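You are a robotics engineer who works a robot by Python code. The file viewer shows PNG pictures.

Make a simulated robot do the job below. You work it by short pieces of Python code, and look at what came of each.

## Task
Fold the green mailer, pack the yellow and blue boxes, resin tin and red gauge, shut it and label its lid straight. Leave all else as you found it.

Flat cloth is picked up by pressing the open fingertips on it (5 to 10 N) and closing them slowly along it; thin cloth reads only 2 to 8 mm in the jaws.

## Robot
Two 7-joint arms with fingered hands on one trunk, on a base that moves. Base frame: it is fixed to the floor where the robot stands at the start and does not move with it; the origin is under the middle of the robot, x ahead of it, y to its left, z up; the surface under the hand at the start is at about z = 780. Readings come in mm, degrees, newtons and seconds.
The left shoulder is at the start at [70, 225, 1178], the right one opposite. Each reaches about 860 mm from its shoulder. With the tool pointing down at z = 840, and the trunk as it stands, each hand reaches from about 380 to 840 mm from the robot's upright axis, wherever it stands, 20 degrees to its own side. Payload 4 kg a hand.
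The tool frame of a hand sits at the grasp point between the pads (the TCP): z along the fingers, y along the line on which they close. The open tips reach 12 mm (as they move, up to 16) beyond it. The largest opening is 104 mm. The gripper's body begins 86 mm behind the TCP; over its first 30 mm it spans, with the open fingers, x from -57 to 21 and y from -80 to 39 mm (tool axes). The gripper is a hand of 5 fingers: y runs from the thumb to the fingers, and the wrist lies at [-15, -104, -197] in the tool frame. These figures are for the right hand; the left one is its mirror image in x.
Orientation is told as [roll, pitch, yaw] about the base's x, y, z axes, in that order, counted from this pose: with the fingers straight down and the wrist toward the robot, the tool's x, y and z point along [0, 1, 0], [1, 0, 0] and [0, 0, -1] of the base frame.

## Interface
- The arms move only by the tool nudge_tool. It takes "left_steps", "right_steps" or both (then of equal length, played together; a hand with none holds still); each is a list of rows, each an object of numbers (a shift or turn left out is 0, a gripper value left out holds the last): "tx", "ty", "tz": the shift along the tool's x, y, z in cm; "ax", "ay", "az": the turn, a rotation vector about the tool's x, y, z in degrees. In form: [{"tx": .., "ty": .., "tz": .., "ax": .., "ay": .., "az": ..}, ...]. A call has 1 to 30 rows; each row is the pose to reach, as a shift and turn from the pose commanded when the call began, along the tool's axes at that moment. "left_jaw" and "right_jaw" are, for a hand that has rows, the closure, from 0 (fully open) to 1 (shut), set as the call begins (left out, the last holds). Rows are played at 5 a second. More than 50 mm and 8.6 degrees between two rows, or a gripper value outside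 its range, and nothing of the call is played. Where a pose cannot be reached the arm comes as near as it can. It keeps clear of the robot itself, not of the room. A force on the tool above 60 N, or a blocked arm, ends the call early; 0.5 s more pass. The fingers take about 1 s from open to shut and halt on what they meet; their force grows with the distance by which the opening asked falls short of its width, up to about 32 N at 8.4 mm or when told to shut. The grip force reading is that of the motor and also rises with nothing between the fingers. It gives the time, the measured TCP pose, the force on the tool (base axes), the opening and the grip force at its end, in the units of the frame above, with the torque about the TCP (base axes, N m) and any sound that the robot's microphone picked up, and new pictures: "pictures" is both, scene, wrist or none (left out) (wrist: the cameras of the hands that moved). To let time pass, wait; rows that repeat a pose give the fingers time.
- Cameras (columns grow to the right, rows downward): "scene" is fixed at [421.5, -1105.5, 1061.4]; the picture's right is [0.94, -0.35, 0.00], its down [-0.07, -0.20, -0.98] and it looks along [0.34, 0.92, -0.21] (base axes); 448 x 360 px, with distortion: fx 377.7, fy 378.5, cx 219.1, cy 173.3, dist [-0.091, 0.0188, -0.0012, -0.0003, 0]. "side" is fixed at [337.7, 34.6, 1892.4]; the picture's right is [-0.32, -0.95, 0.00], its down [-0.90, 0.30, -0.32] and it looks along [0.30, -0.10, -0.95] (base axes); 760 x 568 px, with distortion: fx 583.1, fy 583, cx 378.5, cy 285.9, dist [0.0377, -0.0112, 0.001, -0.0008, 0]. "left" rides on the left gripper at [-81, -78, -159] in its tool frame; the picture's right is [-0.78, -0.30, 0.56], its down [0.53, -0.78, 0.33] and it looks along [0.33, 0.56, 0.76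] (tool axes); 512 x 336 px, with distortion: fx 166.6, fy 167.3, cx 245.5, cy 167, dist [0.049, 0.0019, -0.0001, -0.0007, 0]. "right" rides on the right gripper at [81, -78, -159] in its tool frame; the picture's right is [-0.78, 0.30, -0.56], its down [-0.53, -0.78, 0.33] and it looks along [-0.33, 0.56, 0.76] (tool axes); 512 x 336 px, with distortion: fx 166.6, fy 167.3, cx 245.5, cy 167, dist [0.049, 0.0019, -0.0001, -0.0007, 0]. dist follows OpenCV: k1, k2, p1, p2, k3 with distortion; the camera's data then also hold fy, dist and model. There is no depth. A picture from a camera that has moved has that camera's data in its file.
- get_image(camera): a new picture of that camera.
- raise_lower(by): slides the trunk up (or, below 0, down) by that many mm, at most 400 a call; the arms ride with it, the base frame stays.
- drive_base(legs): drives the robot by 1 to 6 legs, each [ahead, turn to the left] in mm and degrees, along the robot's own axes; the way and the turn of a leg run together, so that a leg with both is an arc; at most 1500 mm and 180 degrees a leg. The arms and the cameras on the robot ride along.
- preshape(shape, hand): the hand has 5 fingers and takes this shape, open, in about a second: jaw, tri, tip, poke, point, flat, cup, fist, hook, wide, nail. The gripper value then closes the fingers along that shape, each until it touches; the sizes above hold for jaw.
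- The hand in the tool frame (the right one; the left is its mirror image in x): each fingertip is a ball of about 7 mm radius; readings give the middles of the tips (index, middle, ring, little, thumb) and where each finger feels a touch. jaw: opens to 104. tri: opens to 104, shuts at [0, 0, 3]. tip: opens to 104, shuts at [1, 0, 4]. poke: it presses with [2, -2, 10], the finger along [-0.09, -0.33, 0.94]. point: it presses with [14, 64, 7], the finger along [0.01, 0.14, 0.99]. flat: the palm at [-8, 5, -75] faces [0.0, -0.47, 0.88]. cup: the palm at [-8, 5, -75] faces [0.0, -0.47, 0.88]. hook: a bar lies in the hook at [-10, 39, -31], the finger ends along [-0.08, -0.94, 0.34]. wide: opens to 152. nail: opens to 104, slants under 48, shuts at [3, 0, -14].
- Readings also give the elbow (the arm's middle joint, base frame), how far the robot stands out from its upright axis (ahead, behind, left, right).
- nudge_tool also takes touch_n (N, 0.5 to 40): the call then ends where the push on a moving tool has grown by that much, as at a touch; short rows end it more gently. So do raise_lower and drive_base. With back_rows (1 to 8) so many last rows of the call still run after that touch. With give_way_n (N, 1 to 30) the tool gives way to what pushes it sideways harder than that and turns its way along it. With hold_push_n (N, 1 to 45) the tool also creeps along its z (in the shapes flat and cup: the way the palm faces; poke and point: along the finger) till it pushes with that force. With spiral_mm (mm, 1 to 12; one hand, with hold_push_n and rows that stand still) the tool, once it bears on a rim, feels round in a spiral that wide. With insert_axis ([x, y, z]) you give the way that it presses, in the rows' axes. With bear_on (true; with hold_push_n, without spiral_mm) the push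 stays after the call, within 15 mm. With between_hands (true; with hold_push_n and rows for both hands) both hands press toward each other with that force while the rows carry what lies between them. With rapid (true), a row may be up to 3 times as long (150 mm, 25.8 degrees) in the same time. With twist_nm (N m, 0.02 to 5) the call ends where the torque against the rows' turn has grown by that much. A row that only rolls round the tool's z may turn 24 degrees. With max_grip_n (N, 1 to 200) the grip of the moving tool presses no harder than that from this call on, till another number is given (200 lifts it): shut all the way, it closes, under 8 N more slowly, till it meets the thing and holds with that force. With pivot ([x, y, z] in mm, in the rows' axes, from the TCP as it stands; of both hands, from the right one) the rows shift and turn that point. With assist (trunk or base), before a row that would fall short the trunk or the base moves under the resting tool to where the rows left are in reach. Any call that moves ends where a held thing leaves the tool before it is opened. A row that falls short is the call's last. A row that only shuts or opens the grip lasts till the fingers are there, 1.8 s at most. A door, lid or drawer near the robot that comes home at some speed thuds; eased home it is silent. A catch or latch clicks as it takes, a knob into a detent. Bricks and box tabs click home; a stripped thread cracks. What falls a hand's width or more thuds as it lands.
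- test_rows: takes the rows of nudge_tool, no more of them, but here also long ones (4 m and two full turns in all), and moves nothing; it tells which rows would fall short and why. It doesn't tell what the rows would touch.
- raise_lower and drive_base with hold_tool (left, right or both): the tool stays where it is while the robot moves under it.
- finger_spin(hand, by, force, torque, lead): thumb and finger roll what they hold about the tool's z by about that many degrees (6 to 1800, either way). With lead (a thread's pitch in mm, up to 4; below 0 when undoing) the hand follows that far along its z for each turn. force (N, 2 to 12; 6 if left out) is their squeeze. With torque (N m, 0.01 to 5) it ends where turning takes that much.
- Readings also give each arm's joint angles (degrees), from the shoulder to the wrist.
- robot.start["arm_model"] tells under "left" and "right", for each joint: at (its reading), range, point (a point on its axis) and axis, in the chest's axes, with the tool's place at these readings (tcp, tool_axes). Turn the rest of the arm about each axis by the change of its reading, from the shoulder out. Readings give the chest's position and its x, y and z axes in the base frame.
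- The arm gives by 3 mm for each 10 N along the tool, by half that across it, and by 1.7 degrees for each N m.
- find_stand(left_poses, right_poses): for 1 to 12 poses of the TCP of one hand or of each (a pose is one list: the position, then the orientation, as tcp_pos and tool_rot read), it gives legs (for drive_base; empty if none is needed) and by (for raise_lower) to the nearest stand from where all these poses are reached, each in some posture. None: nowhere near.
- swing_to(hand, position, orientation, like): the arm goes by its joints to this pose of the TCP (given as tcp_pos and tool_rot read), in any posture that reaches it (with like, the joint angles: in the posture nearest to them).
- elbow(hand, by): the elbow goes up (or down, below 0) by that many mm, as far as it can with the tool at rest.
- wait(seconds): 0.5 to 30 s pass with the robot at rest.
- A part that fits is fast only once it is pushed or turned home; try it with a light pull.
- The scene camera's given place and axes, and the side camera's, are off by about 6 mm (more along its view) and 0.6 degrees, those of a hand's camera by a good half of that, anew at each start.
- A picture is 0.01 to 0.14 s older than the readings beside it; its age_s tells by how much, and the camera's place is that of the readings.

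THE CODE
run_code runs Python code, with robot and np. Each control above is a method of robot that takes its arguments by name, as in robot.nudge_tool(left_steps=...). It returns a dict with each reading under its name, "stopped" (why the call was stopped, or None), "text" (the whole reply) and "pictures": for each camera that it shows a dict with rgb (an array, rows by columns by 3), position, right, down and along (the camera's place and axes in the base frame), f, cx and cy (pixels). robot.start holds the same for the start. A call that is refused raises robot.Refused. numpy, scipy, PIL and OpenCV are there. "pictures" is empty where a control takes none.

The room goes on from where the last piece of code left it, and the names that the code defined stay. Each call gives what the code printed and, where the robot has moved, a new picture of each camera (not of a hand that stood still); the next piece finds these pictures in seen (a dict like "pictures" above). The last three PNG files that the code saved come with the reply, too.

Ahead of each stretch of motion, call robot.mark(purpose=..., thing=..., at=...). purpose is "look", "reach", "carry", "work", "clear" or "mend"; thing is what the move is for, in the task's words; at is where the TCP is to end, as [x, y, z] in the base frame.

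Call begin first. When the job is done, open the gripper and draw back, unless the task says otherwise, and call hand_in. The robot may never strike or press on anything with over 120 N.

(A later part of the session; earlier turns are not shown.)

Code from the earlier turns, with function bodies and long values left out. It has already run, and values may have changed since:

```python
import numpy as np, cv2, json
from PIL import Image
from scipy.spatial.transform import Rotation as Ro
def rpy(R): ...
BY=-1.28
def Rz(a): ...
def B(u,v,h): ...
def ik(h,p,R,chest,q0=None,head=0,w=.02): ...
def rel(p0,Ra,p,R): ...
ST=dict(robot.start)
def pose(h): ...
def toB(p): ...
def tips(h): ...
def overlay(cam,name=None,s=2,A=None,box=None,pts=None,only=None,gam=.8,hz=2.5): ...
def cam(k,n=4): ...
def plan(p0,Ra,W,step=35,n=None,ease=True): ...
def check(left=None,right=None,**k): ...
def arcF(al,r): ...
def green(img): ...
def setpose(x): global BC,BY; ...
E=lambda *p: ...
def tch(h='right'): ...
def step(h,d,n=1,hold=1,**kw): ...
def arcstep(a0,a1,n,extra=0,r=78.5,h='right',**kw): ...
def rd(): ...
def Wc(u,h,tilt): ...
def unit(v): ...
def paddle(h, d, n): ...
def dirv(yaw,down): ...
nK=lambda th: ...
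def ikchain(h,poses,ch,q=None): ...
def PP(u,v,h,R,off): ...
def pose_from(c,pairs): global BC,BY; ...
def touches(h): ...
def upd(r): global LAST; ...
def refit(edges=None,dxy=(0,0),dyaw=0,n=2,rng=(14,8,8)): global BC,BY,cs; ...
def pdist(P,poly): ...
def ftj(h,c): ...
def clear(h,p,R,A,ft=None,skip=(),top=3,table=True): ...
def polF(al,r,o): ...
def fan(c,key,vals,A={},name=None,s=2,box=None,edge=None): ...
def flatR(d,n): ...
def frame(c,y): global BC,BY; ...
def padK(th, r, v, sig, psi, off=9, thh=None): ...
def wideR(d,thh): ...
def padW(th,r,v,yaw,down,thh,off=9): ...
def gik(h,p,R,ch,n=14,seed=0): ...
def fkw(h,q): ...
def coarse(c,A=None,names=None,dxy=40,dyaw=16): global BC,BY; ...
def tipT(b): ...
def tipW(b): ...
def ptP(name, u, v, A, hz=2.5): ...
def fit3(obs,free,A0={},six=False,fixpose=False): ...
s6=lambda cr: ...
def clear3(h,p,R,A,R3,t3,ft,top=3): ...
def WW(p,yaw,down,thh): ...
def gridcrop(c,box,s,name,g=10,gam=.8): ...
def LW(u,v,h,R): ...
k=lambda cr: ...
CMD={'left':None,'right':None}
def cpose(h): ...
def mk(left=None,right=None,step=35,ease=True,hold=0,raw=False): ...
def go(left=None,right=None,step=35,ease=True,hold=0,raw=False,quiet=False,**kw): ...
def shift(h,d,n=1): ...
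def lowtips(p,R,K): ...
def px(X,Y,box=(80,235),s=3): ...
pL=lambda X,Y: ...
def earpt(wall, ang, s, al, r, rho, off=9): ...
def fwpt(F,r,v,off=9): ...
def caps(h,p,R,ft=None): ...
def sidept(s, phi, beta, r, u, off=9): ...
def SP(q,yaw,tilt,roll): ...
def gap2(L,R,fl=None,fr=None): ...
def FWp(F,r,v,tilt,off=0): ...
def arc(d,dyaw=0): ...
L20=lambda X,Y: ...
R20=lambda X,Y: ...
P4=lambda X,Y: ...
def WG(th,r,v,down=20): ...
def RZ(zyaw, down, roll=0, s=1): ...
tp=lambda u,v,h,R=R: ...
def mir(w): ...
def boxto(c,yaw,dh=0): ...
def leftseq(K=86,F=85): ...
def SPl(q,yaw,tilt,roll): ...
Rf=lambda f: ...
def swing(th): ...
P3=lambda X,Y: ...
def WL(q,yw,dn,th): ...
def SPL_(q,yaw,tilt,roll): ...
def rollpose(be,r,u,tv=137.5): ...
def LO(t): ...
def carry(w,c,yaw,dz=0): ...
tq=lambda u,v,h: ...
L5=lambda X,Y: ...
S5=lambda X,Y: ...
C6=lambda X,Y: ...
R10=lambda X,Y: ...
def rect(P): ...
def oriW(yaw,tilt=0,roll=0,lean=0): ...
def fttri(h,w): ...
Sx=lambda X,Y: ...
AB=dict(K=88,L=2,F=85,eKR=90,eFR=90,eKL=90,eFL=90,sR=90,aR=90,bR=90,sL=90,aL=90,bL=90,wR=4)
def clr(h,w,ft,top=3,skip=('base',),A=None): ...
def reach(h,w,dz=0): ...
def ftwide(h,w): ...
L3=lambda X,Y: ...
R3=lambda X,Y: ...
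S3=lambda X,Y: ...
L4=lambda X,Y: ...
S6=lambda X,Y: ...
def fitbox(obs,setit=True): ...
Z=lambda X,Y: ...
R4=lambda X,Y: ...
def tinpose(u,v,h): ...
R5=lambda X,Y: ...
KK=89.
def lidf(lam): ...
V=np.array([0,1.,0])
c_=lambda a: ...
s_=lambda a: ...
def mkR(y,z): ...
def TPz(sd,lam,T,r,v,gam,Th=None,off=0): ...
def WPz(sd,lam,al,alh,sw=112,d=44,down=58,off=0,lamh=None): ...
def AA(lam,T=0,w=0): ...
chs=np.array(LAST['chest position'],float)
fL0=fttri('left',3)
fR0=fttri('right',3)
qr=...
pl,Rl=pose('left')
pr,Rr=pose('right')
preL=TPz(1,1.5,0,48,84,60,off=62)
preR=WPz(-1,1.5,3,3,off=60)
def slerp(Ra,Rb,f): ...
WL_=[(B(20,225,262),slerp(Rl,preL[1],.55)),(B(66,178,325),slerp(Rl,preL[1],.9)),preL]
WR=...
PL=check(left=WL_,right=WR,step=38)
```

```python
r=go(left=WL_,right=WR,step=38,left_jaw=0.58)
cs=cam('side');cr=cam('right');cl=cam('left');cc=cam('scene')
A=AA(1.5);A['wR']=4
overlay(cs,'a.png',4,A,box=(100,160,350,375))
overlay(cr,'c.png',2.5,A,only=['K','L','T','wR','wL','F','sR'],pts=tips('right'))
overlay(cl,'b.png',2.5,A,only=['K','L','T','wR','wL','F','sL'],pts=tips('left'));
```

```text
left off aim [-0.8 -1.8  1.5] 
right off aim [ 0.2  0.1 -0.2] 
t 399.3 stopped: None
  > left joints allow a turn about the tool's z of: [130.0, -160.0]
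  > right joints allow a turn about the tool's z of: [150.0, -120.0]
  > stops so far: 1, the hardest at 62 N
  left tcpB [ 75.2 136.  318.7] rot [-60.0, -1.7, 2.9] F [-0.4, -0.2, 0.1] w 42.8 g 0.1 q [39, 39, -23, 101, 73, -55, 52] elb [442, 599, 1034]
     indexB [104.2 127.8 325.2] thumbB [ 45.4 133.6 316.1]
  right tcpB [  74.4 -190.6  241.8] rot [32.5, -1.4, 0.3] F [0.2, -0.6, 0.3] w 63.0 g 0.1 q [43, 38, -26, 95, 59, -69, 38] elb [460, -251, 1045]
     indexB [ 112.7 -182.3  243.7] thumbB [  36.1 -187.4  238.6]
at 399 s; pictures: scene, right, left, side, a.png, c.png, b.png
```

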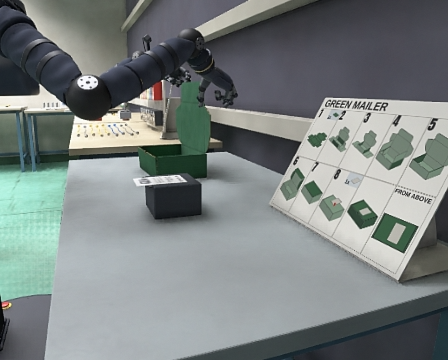

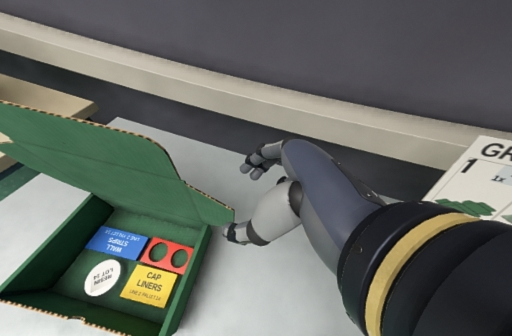

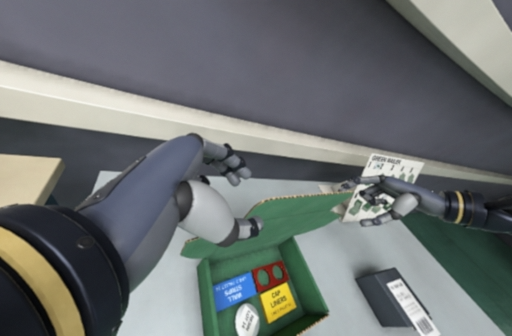

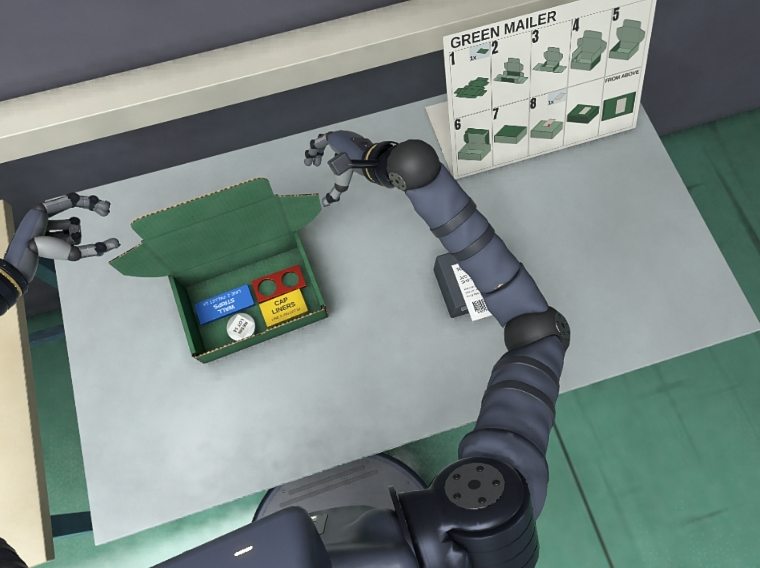

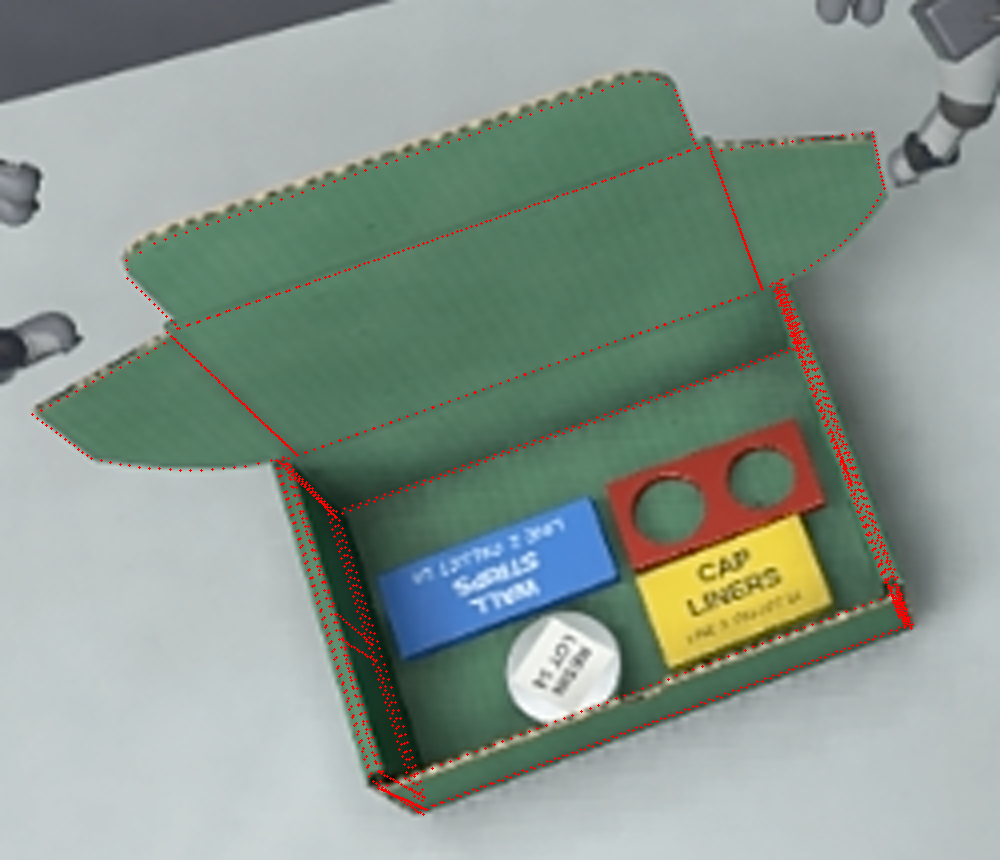

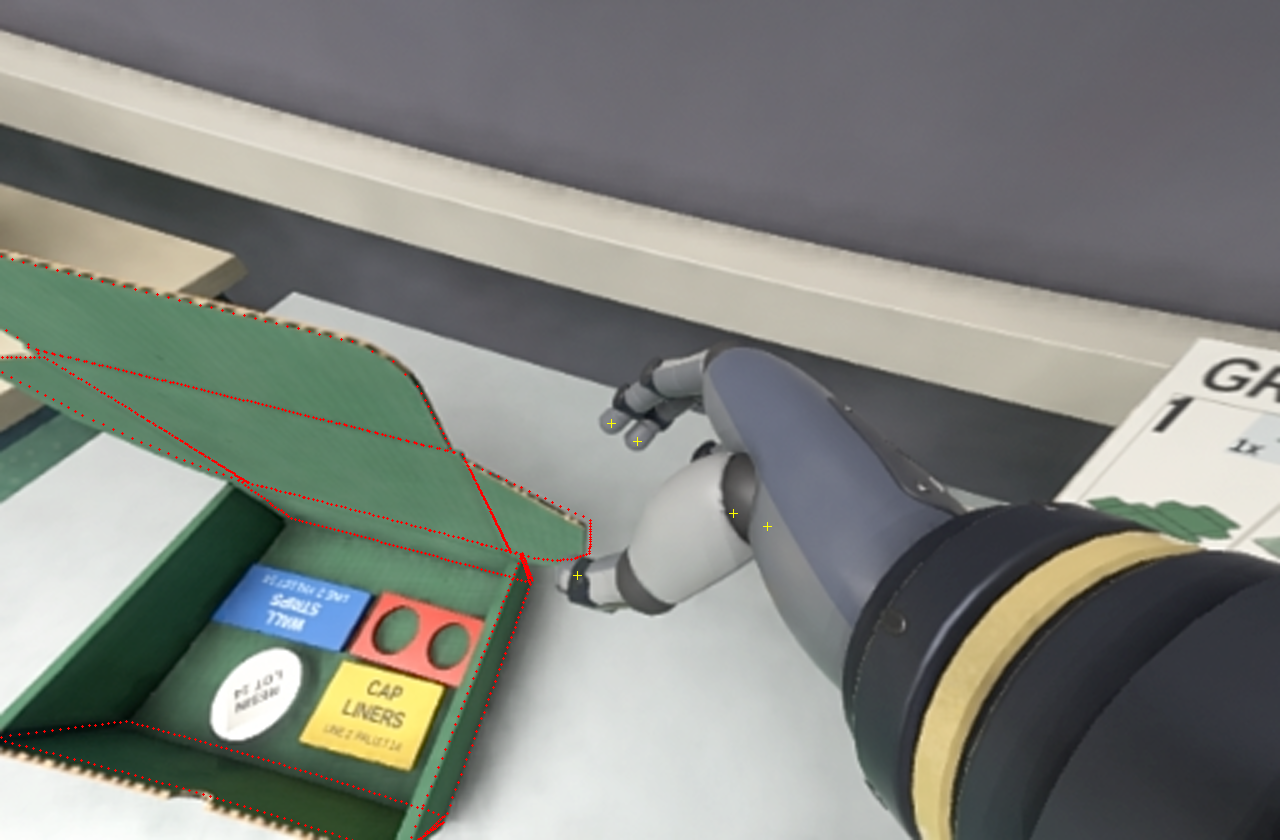

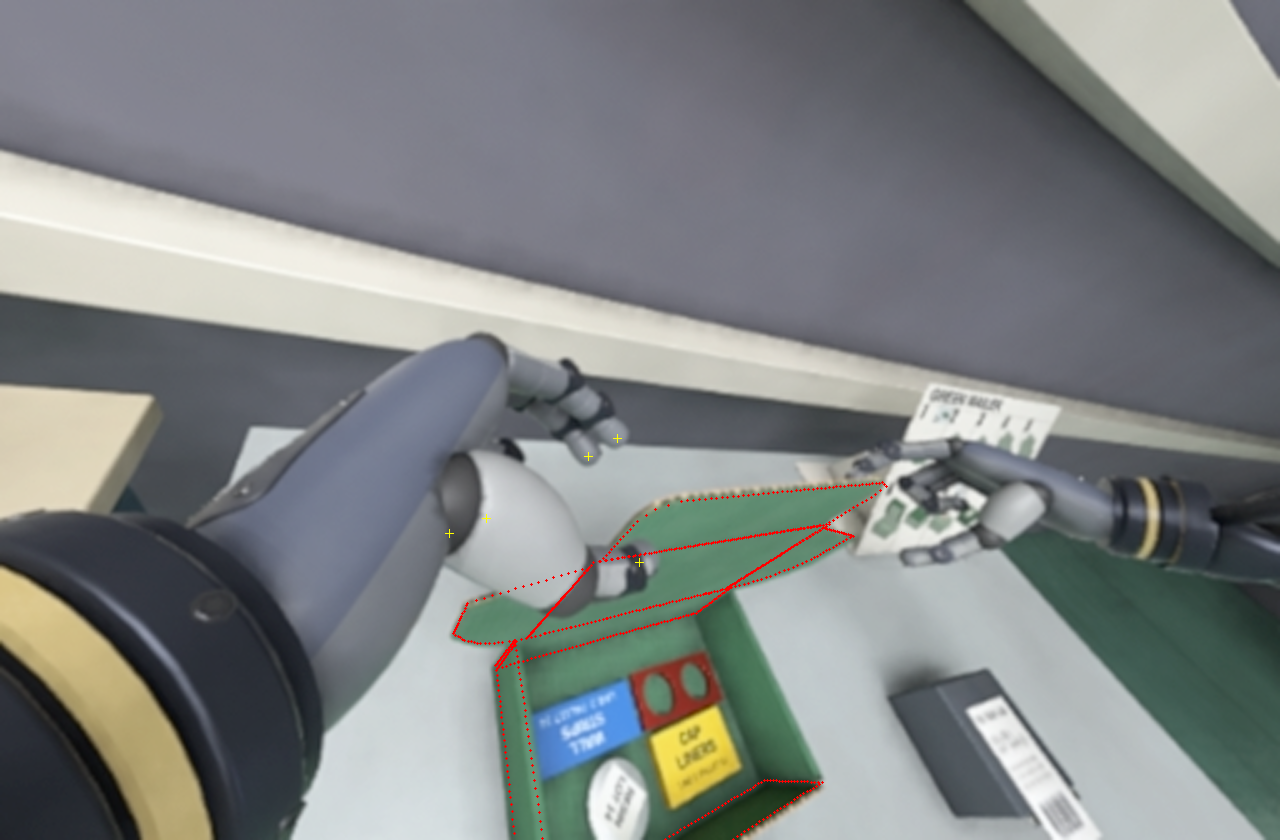

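```python
def longrows(h,W): return [rel(*cpose(h),p,R) for p,R in W]
gR=WPz(-1,1.5,5,4)
TL=[TPz(1,1.5,T,48,84,60) for T in (0,25,50,75,95,112)]
print(robot.test_rows(left_steps=longrows('left',TL),right_steps=longrows('right',[gR]*6))['text'].split('\n')[0])
seq=[(1.5,0,2,1.5),(1.5,30,32,1.5),(1.5,60,48,1.5),(1.5,101,60,1.5),(22,101,60,20),(45,98,60,40)]
mid=[TPz(1,1.5,100,48,84,60,off=62),WPz(1,1.5,0,0,off=60)]
LW=TL+mid+[WPz(1,l,a,ah,lamh=lh) for l,a,ah,lh in seq];RW=[gR]*8+[WPz(-1,l,a,ah,lamh=lh) for l,a,ah,lh in seq]
try: print(robot.test_rows(left_steps=longrows('left',LW),right_steps=longrows('right',RW))['text'])
except Exception as e: print(e)
```

```text
every row is in reach
every row is in reach
left fingertips at the last pose, as now bent (base frame): [[721.0, 298.0, 922.0], [716.0, 305.0, 906.0], [647.0, 293.0, 902.0], [638.0, 298.0, 894.0], [698.0, 250.0, 896.0]]
right fingertips at the last pose, as now bent (base frame): [[739.0, 31.0, 926.0], [736.0, 23.0, 911.0], [660.0, 35.0, 903.0], [652.0, 29.0, 895.0], [703.0, 91.0, 894.0]]
at 399 s; pictures: scene, side
```

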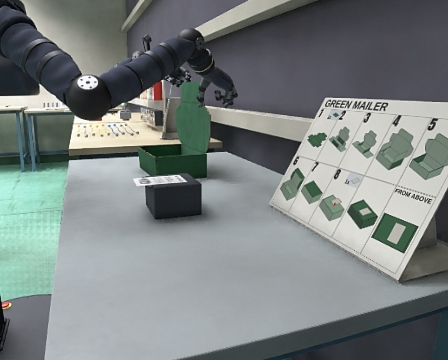

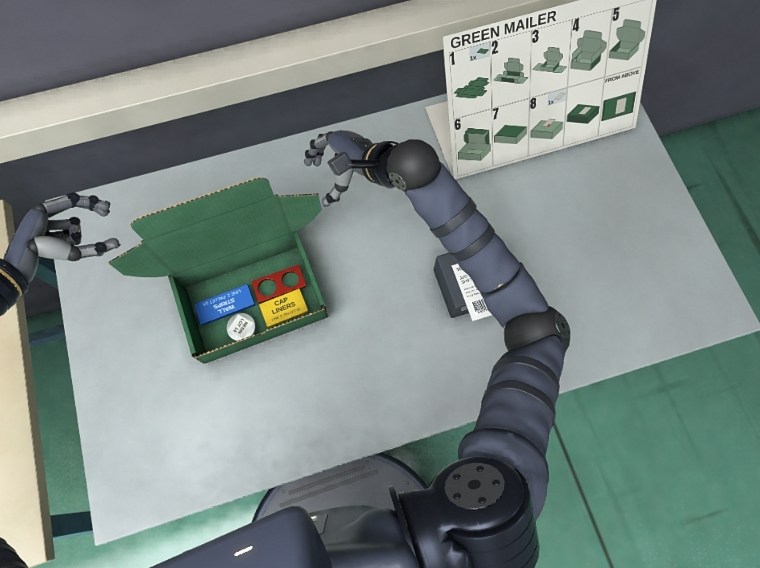

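```python
offs=(52,38,22,9,2,0)
r=go(left=[TPz(1,1.5,0,47,84,60,off=o) for o in offs],right=[WPz(-1,1.5,5,4,off=o) for o in offs],raw=True,right_jaw=0.7,left_jaw=0.7,quiet=True)
print(ST['left_force'],ST['right_force'],touches('left'),touches('right'))
gL=TPz(1,1.5,0,47,84,60)
r=go(left=[gL]*4,right=[gR]*4,raw=True,left_jaw=1,right_jaw=1,max_grip_n=28)
print(touches('left'),touches('right'))
cs=cam('side');cr=cam('right');cl=cam('left')
overlay(cs,'a.png',4,A,box=(100,160,350,375),only=['K','L','T','wR','wL','F'])
overlay(cr,'c.png',4,A,box=(130,110,330,290),only=['T','wR','L'],pts=tips('right'))
overlay(cl,'b.png',4,A,box=(160,110,360,290),only=['T','wL','L'],pts=tips('left'));
```

```text
[0.0, 0.0, -0.4] [-0.3, 0.7, 0.1] [] []
left off aim [-0.8  1.3  0.6] 
right off aim [-0.2  1.1  0.6] 
t 402.1 stopped: None
  > left_touch: [[-9.2, 0.0, 4.9], -, -, -, -]
  > right_touch: [-, [-7.5, -1.1, 4.8], -, -, [-1.1, -3.2, 3.4]]
  > left joints allow a turn about the tool's z of: [140.0, -160.0]
  > right joints allow a turn about the tool's z of: [150.0, -120.0]
  > stops so far: 1, the hardest at 62 N
  left tcpB [ 76.3  85.3 285.8] rot [-60.0, -1.8, 2.9] F [1.7, -0.6, 0.9] w 4.0 g 0.1 q [38, 33, -27, 101, 64, -52, 55] elb [449, 569, 1015]
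     indexB [ 81.8  76.6 291.4] thumbB [ 64.1  83.  283.8]
  right tcpB [  75.5 -157.7  191.7] rot [32.1, -2.0, -0.9] F [-0.6, -1.7, 0.6] w 0.3 g 14.7 q [38, 34, -29, 96, 51, -64, 41] elb [450, -233, 1018]
     indexB [  82.5 -148.4  192.4] thumbB [  65.  -154.4  187.4]
[(0, [76.1, 76.5, 291.3])] [(1, [74.4, -161.4, 183.6]), (4, [72.5, -156.6, 188.1])]
at 402 s; pictures: scene, right, left, side, a.png, c.png, b.png
```

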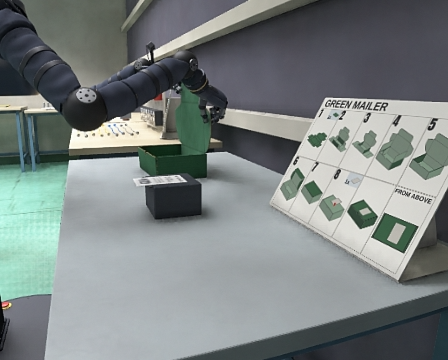

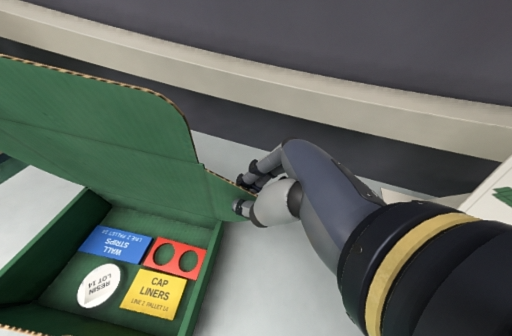

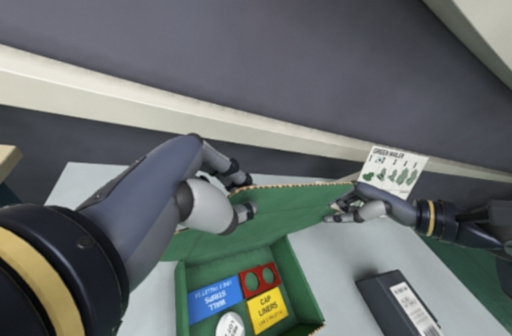

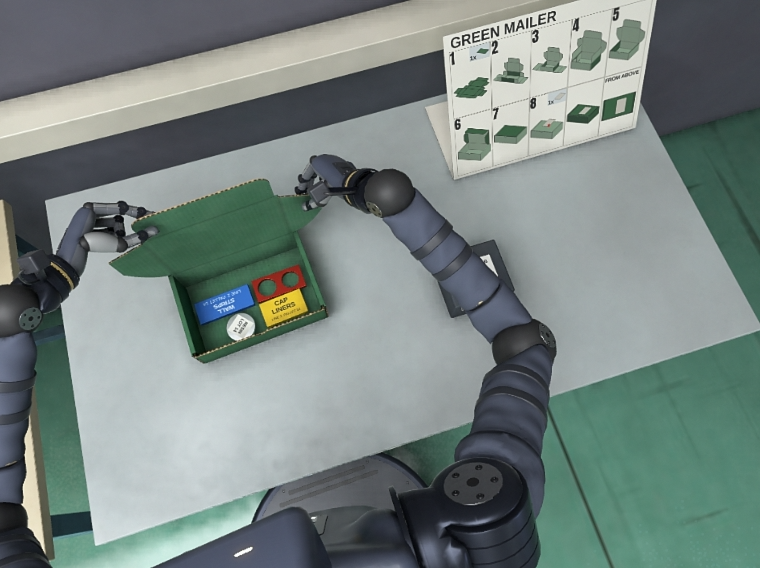

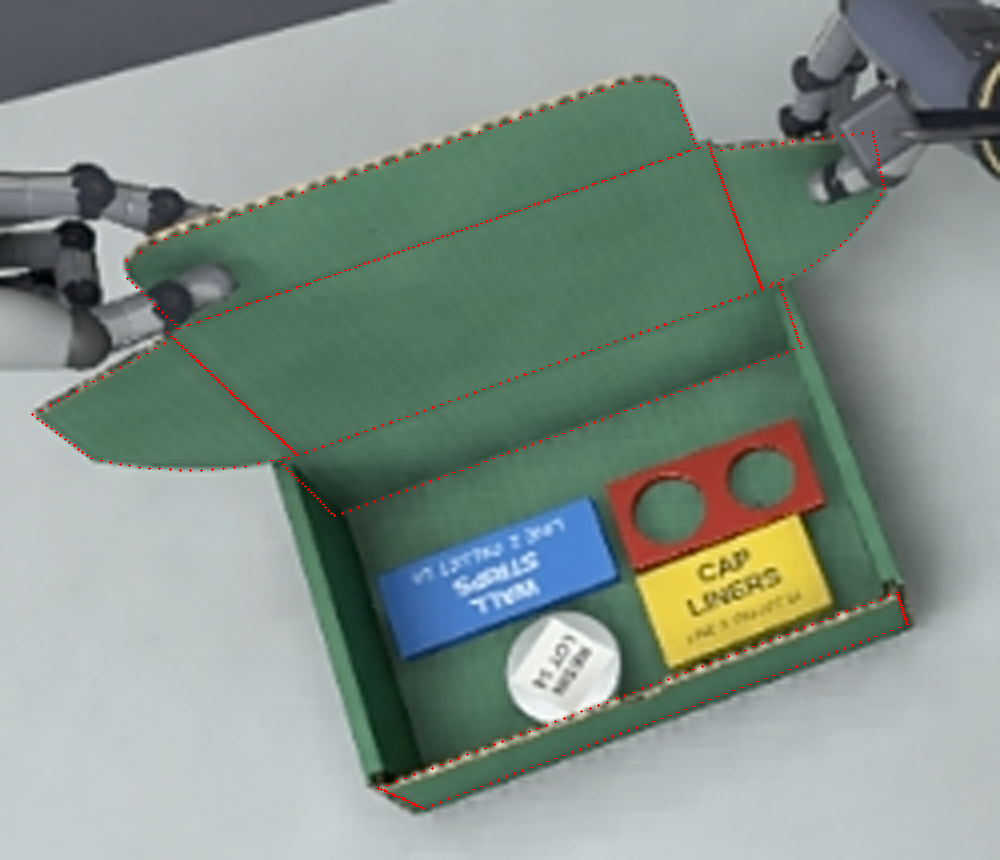

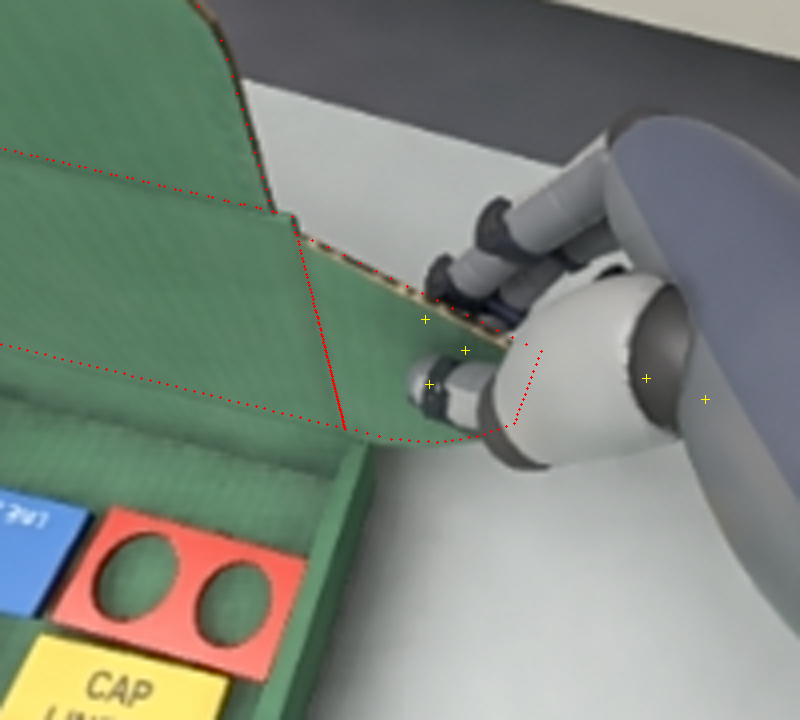

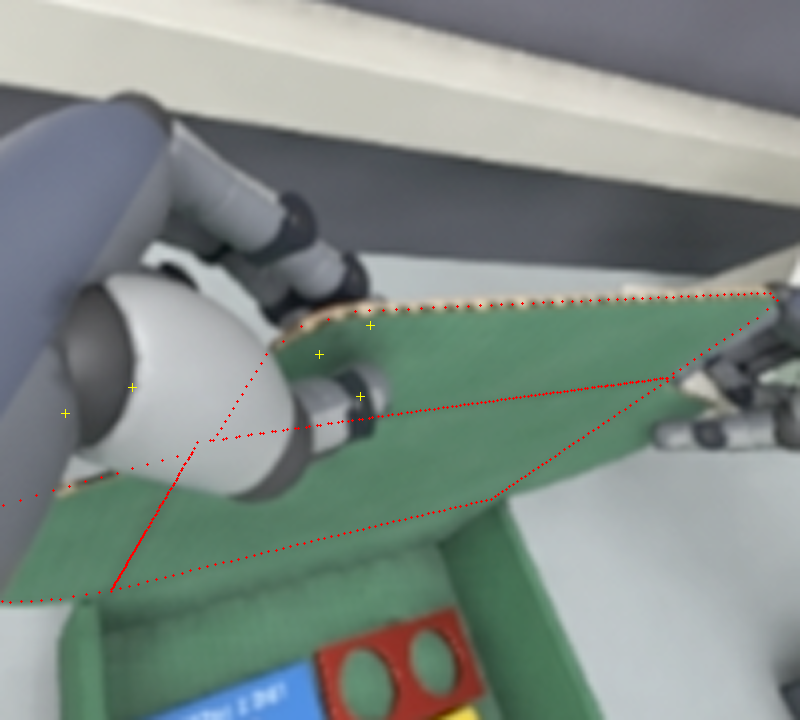

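```python
r=go(left=[gL]*2,right=[gR]*2,raw=True,left_jaw=1,right_jaw=1,quiet=True)
print(ST['left_grasp_force'],ST['right_grasp_force'],touches('left'),touches('right'))
if ST['left_grasp_force']>10:
    Ts=[4,11,19,27,35,43,51,59,67,75,83,91,99,106,111,113,113,113]
    PLl=[TPz(1,1.5,T,47,84,60) for T in Ts]
    PLl=[(p+[0,0,-min(1.5,i*.5)],R) for i,(p,R) in enumerate(PLl)]
    robot.mark(purpose='work',thing='green mailer lid tuck flap',at=PLl[-1][0].round().tolist())
    r=go(left=PLl,raw=True)
    print(touches('left'),touches('right'),ST['right_force'])
cs=cam('side');cr=cam('right');cl=cam('left');cc=cam('scene')
A=AA(1.5,110);A['wR']=4
overlay(cs,'a.png',4,A,box=(100,160,350,375),only=['K','L','T','wR','wL','F'])
overlay(cr,'c.png',3,A,box=(0,80,300,336),only=['T','wR','L','F'])
overlay(cc,'b.png',6,A,box=(110,60,260,200),only=['T','L']);
```

```text
28.4 28.1 [(0, [75.6, 76.8, 290.9]), (1, [75.7, 85.7, 277.1]), (4, [72.8, 80.8, 284.7])] [(0, [75.9, -151.3, 191.2]), (1, [76.2, -163.9, 183.4]), (4, [72.6, -157.2, 188.4])]
left off aim [-1.9 -0.3  1.5] CMD kept
t 406.8 stopped: None
  > left_touch: [[-9.9, -0.6, 4.1], [8.8, 0.0, 3.2], -, -, [-1.6, -2.4, 2.1]]
  > right_touch: [[9.4, 0.2, 3.8], [-7.6, -0.4, 3.9], -, -, [0.2, -2.1, 2.2]]
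  > left joints allow a turn about the tool's z of: [160.0, -310.0]
  > stops so far: 1, the hardest at 62 N
  left tcpB [ 33.5  83.8 218.7] rot [121.4, -65.6, -178.3] F [-1.2, -0.7, 6.5] w 0.1 g 28.1 q [42, 28, -67, 56, 23, 85, 14] elb [470, 534, 1009]
     indexB [ 26.4  76.2 218.8] thumbB [ 37.   81.8 212.1]
[(0, [27.8, 75.3, 215.5]), (1, [41.9, 85.5, 222.5]), (4, [34.2, 81.2, 216.4])] [(0, [75.6, -150.2, 193.2]), (1, [74.2, -164.5, 184.0]), (4, [72.8, -158.7, 189.6])] [0.5, -0.8, 0.4]
at 407 s; pictures: scene, left, side, a.png, c.png, b.png
```

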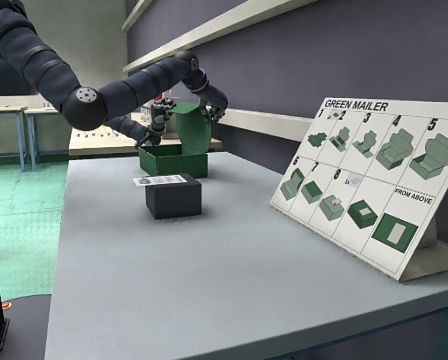

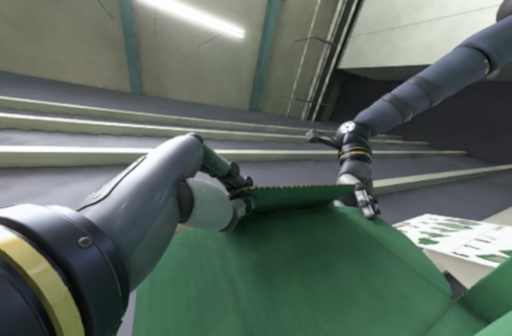

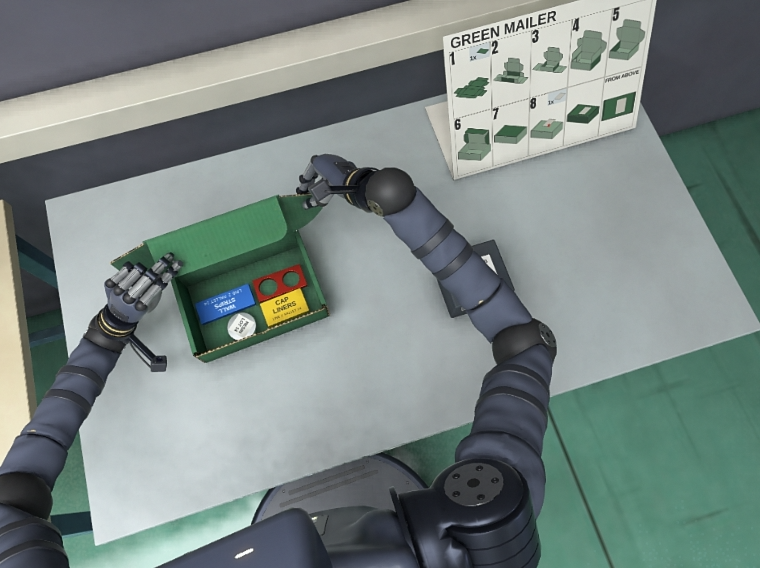

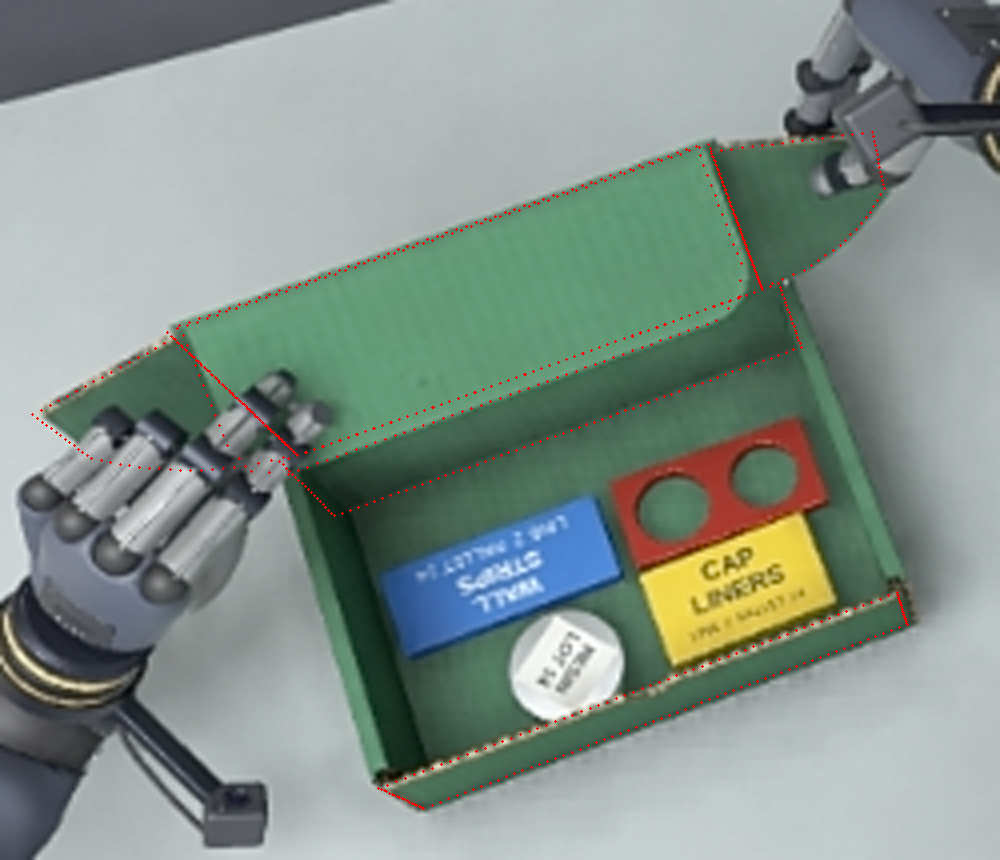

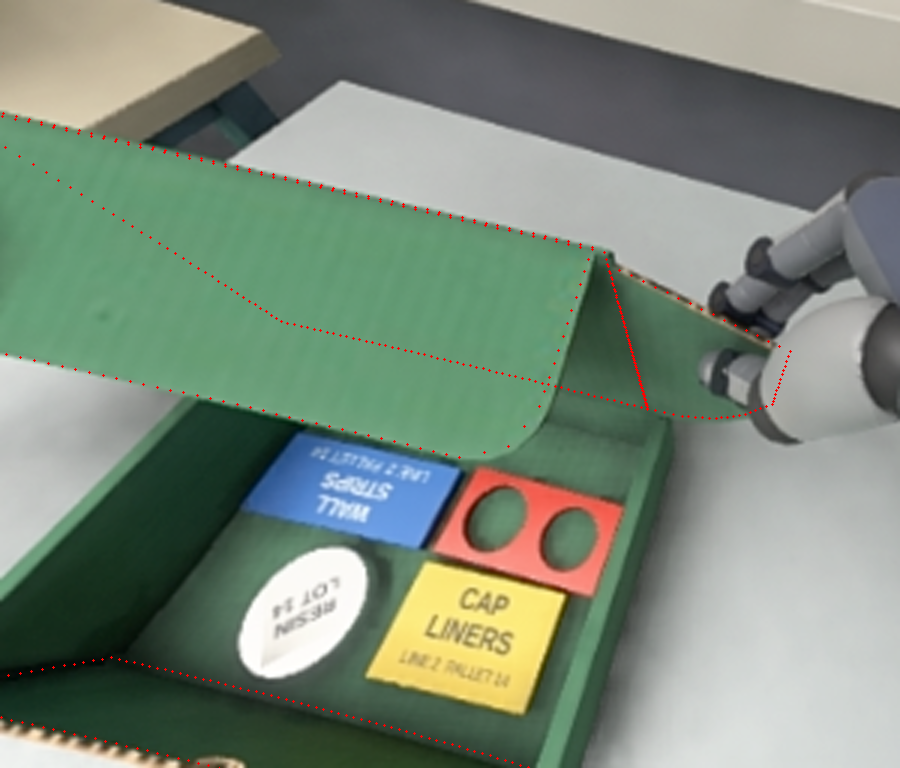

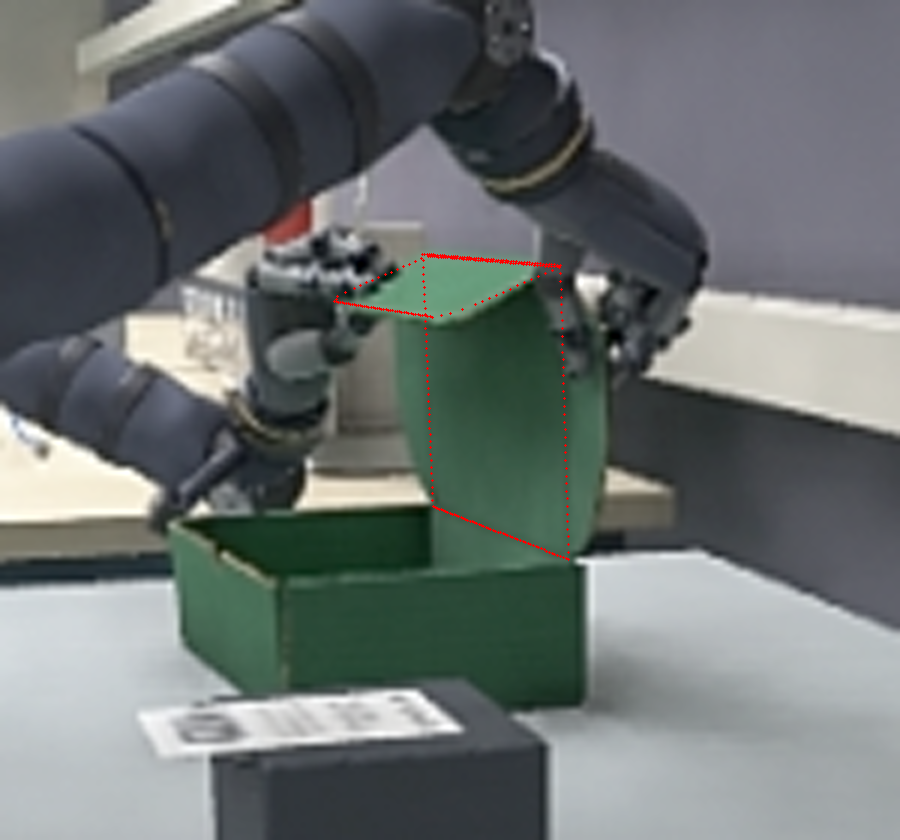

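```python
print(LAST['text'])
cS=cam('side');cC=cam('scene');cL=cam('left');cR=cam('right')
A=AA(1.5,110,0)
overlay(cS,'a.png',3,A,box=(150,150,450,400),only=['L','T','wL','wR','F','K','aL','aR'])
overlay(cC,'b.png',3,A,box=(120,60,400,300),only=['L','T','wL','wR','F','K','sR'])
im=np.vstack([overlay(cL,None,2,A,only=[]),overlay(cR,None,2,A,only=[])]);Image.fromarray(im).save('c.png')
```

```text
t: 406.8
left_tcp_pos: [767.2, 253.7, 998.7]
left_tool_rot: [121.4, -65.6, -178.3]
left_force: [-1.2, -0.7, 6.5]
left_mean force: [-0.93, -0.18, 6.01]
left_wrist_torque: [-0.1, -0.08, 0.03]
left_grip_width: 0.1
left_grasp_force: 28.1
left_shape: tri
left_fingertips: [[-9.4, 3.0, 3.4], [8.3, 3.5, 4.1], [25.6, -3.7, -64.8], [37.5, -5.0, -70.0], [-0.6, -7.5, 1.9]]
left_touch: [[-9.9, -0.6, 4.1], [8.8, 0.0, 3.2], -, -, [-1.6, -2.4, 2.1]]
left_joint angles: [41.7, 28.2, -67.3, 55.5, 23.4, 85.0, 14.2]
left_elbow: [470.2, 534.1, 1009.1]
right_tcp_pos: [821.5, 12.3, 971.4]
right_tool_rot: [32.3, -1.3, -0.9]
right_force: [0.5, -0.8, 0.4]
right_mean force: [-0.07, -0.72, -0.13]
right_wrist_torque: [-0.01, -0.02, -0.01]
right_grip_width: 0.3
right_grasp_force: 27.8
right_shape: tri
right_fingertips: [[8.9, 3.6, 4.9], [-8.0, 4.2, 3.5], [-24.9, -4.1, -66.2], [-36.9, -5.3, -71.1], [0.6, -8.6, 1.6]]
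right_touch: [[9.4, 0.2, 3.8], [-7.6, -0.4, 3.9], -, -, [0.2, -2.1, 2.2]]
right_joint angles: [38.3, 34.3, -28.8, 95.1, 51.9, -64.3, 40.5]
right_elbow: [449.6, -232.1, 1020.2]
left joints allow a turn about the tool's z of: [160.0, -310.0]
trunk travel left (down, up): [-723.0, 217.0]
robot x, y, heading: [195.4, 170.7, 0.2]
stands out: [672.0, 270.0, 440.0, 482.0]
chest position: [193.1, 171.0, 1228.2]
chest axes: [[1.0, 0.0005, 0.0005], [-0.0005, 1.0, 0.0002], [-0.0005, -0.0002, 1.0]]
stops so far: 1, the hardest at 62 N
at 407 s; pictures: a.png, b.png, c.png
```

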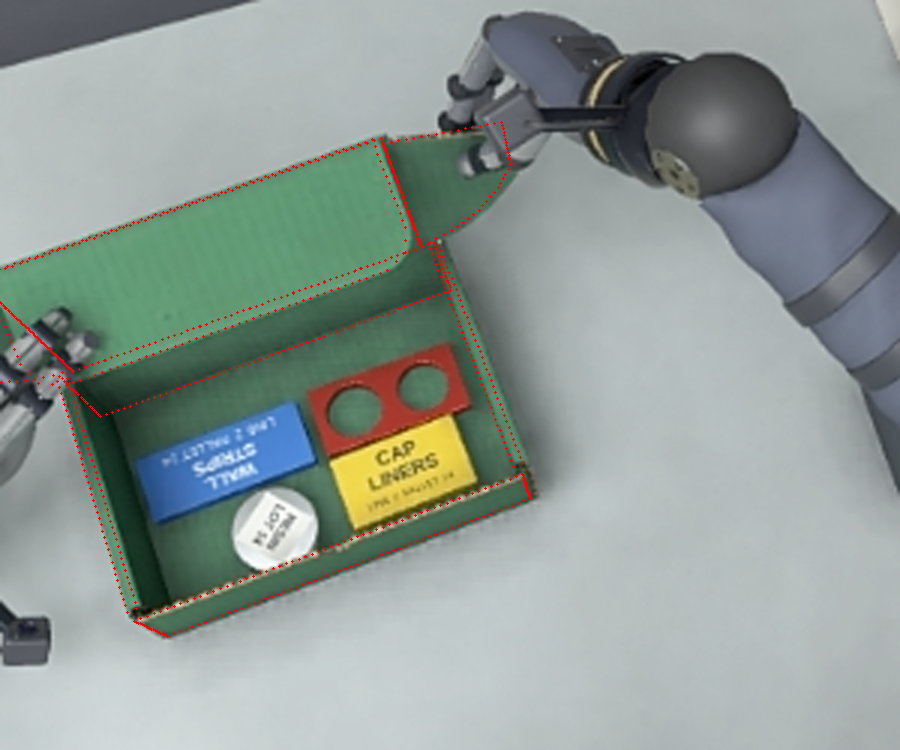

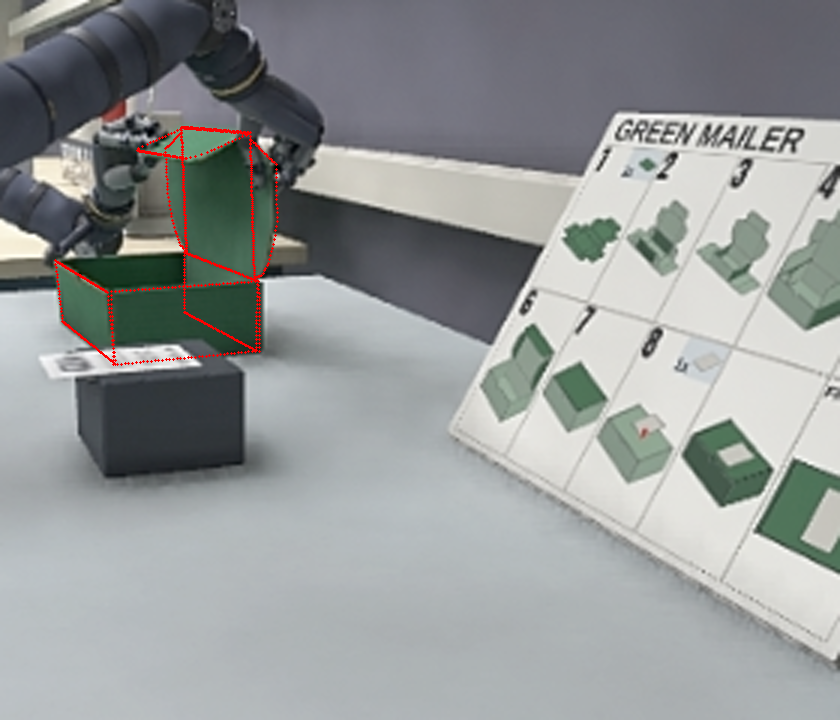

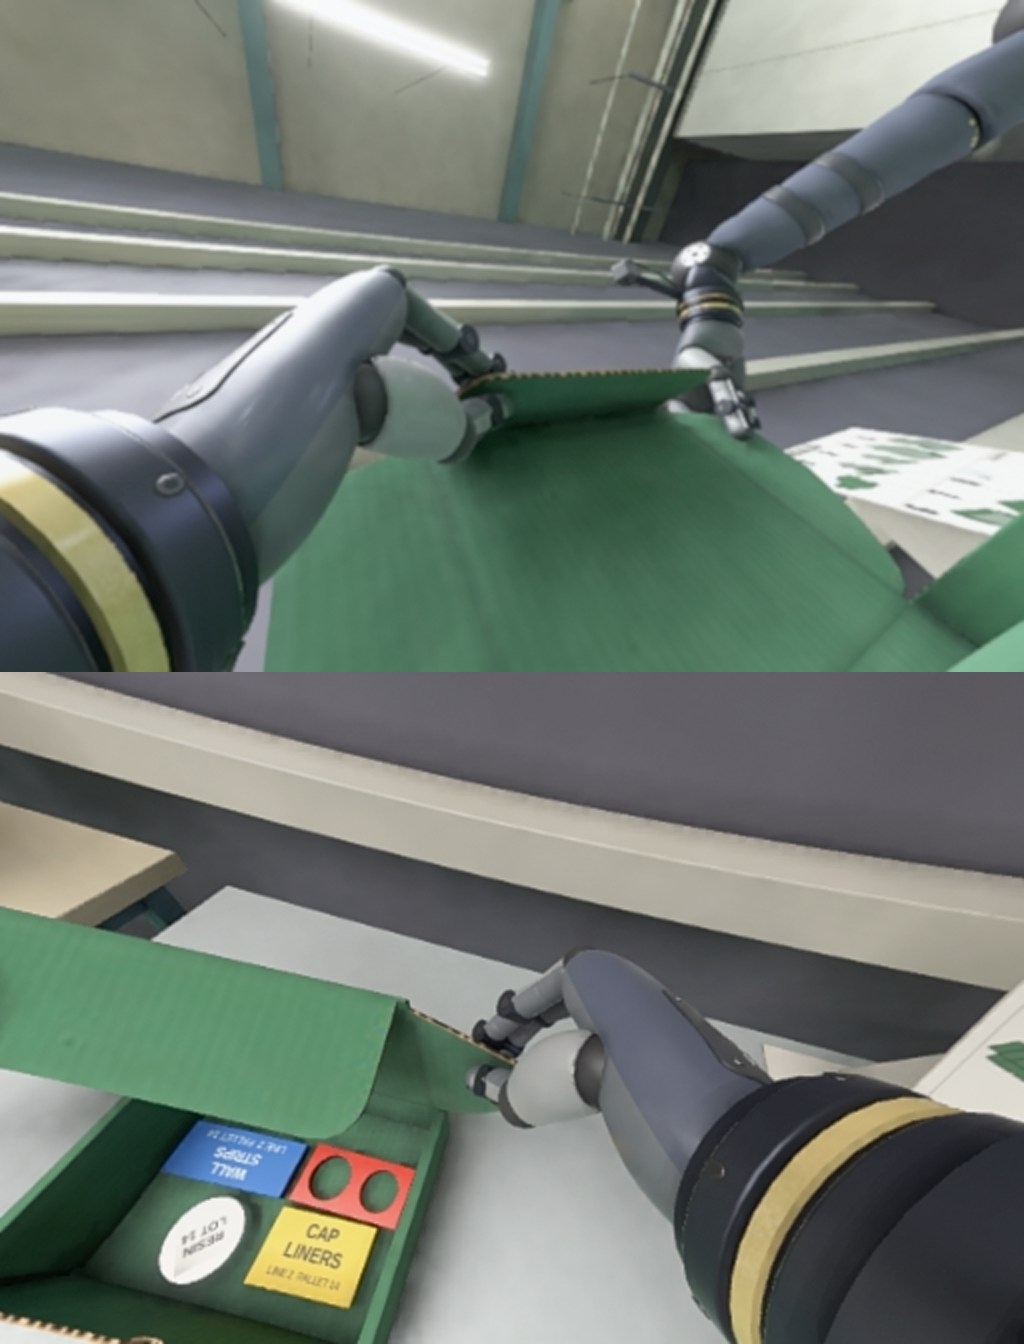

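```python
W1=[TPz(1,1.5,95,47,84,60,Th=100),TPz(1,1.5,75,47,84,60,Th=85)]
W2=[TPz(1,1.5,72,47,84,60,Th=82,off=40),TPz(1,1.5,70,47,84,60,Th=70,off=75),WPz(1,1.5,0,0,off=70),WPz(1,1.5,0,0,off=45)]
for w in W1+W2+[WPz(1,1.5,0,0)]:
    print(toB(w[0]).round(0),np.round(rpy(w[1]),0),clr('left',w,fttri('left',36),A=AA(1.5,65,0)))
PL=plan(*cpose('left'),W1+W2,step=35)
print(len(PL))
for w in PL: print(toB(w[0]).round(0),clr('left',w,fttri('left',36),A=AA(1.5,62,0),top=2),gap2(w,pose('right'),fttri('left',36),None))
check(left=W1+W2+[WPz(1,1.5,0,0)],step=45)
```

```text
[ 32.  84. 233.] [ 120.  -78. -177.] [(-6.3, 'f1b', 'T'), (-6.1, 'f0b', 'T'), (2.9, 'f2a', 'T')]
[ 32.  84. 249.] [-60. -86.   3.] [(4.3, 'f0b', 'T'), (9.7, 'f1b', 'T'), (12.5, 'f2b', 'T')]
[ 13. 119. 254.] [-60. -84.   3.] [(9.1, 'f0b', 'T'), (10.8, 'f1b', 'T'), (27.0, 'thumb', 'T')]
[ -2. 149. 265.] [-60. -71.   3.] [(39.0, 'f0b', 'T'), (40.1, 'f1b', 'T'), (45.7, 'thumb', 'T')]
[ 78. 196. 251.] [-32.  -1.   3.] [(36.7, 'f1b', 'wL'), (39.4, 'thumb', 'wL'), (40.2, 'f0b', 'wL')]
[ 78. 183. 229.] [-32.  -1.   3.] [(19.4, 'f1b', 'wL'), (21.5, 'thumb', 'wL'), (21.9, 'f0b', 'wL')]
[ 79. 159. 191.] [-32.  -1.   3.] [(13.8, 'f2b', 'wL'), (16.0, 'f0b', 'wL'), (16.0, 'f1b', 'wL')]
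18
[ 34.  84. 222.] [(-2.8, 'f1b', 'T'), (2.9, 'f2a', 'T')] (218.1, 'thumb', 'f0b')
[ 32.  84. 231.] [(-9.1, 'f1b', 'T'), (-0.3, 'f0b', 'T')] (219.3, 'thumb', 'f0b')
[ 32.  84. 240.] [(-8.9, 'f0b', 'T'), (-1.6, 'f1b', 'T')] (220.4, 'thumb', 'f0b')
[ 32.  84. 248.] [(-0.3, 'f0b', 'T'), (6.3, 'f1b', 'T')] (221.8, 'thumb', 'f0b')
[ 19. 108. 252.] [(0.5, 'f0b', 'T'), (4.3, 'f1b', 'T')] (248.8, 'thumb', 'f0b')
[  5. 134. 259.] [(22.5, 'f0b', 'T'), (23.4, 'f1b', 'T')] (278.8, 'thumb', 'f0b')
[ -2. 150. 265.] [(38.2, 'f0b', 'T'), (39.4, 'f1b', 'T')] (292.4, 'f0b', 'cam')
[  1. 159. 265.] [(42.3, 'f0b', 'T'), (45.3, 'f1b', 'T')] (300.6, 'f0b', 'cam')
[  7. 167. 265.] [(46.3, 'f0b', 'T'), (50.7, 'f1b', 'T')] (308.7, 'f0b', 'cam')
[ 15. 174. 264.] [(49.5, 'f0b', 'T'), (57.1, 'f1b', 'T')] (315.2, 'f0b', 'f0b')
[ 26. 180. 263.] [(54.2, 'f0b', 'T'), (57.7, 'f1b', 'wL')] (318.1, 'f0b', 'f0b')
[ 37. 185. 262.] [(51.6, 'f1b', 'wL'), (59.6, 'f0b', 'wL')] (320.6, 'f0b', 'f0b')
[ 48. 189. 261.] [(46.8, 'f1b', 'wL'), (53.4, 'f0b', 'wL')] (322.8, 'f0b', 'f0b')
[ 59. 192. 259.] [(43.5, 'f1b', 'wL'), (49.0, 'f0b', 'wL')] (324.8, 'f0b', 'f0b')
[ 68. 195. 256.] [(41.3, 'f1b', 'wL'), (44.8, 'thumb', 'wL')] (326.2, 'f0b', 'f0b')
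[ 75. 196. 253.] [(39.1, 'f1b', 'wL'), (41.4, 'thumb', 'wL')] (326.9, 'f0b', 'f0b')
[ 78. 192. 244.] [(30.8, 'f1b', 'wL'), (33.2, 'thumb', 'wL')] (322.1, 'f0b', 'f0b')
[ 78. 183. 229.] [(19.4, 'f1b', 'wL'), (21.5, 'thumb', 'wL')] (310.7, 'f0b', 'f0b')
rows 19 hand gap (218.6, 'f0b', 'f0b')
every row is in reach
left fingertips at the last pose, as now bent (base frame): [[811.0, 321.0, 971.0], [811.0, 336.0, 961.0], [800.0, 386.0, 1011.0], [798.0, 399.0, 1008.0], [800.0, 329.0, 968.0]]
at 407 s; pictures: scene, side
```

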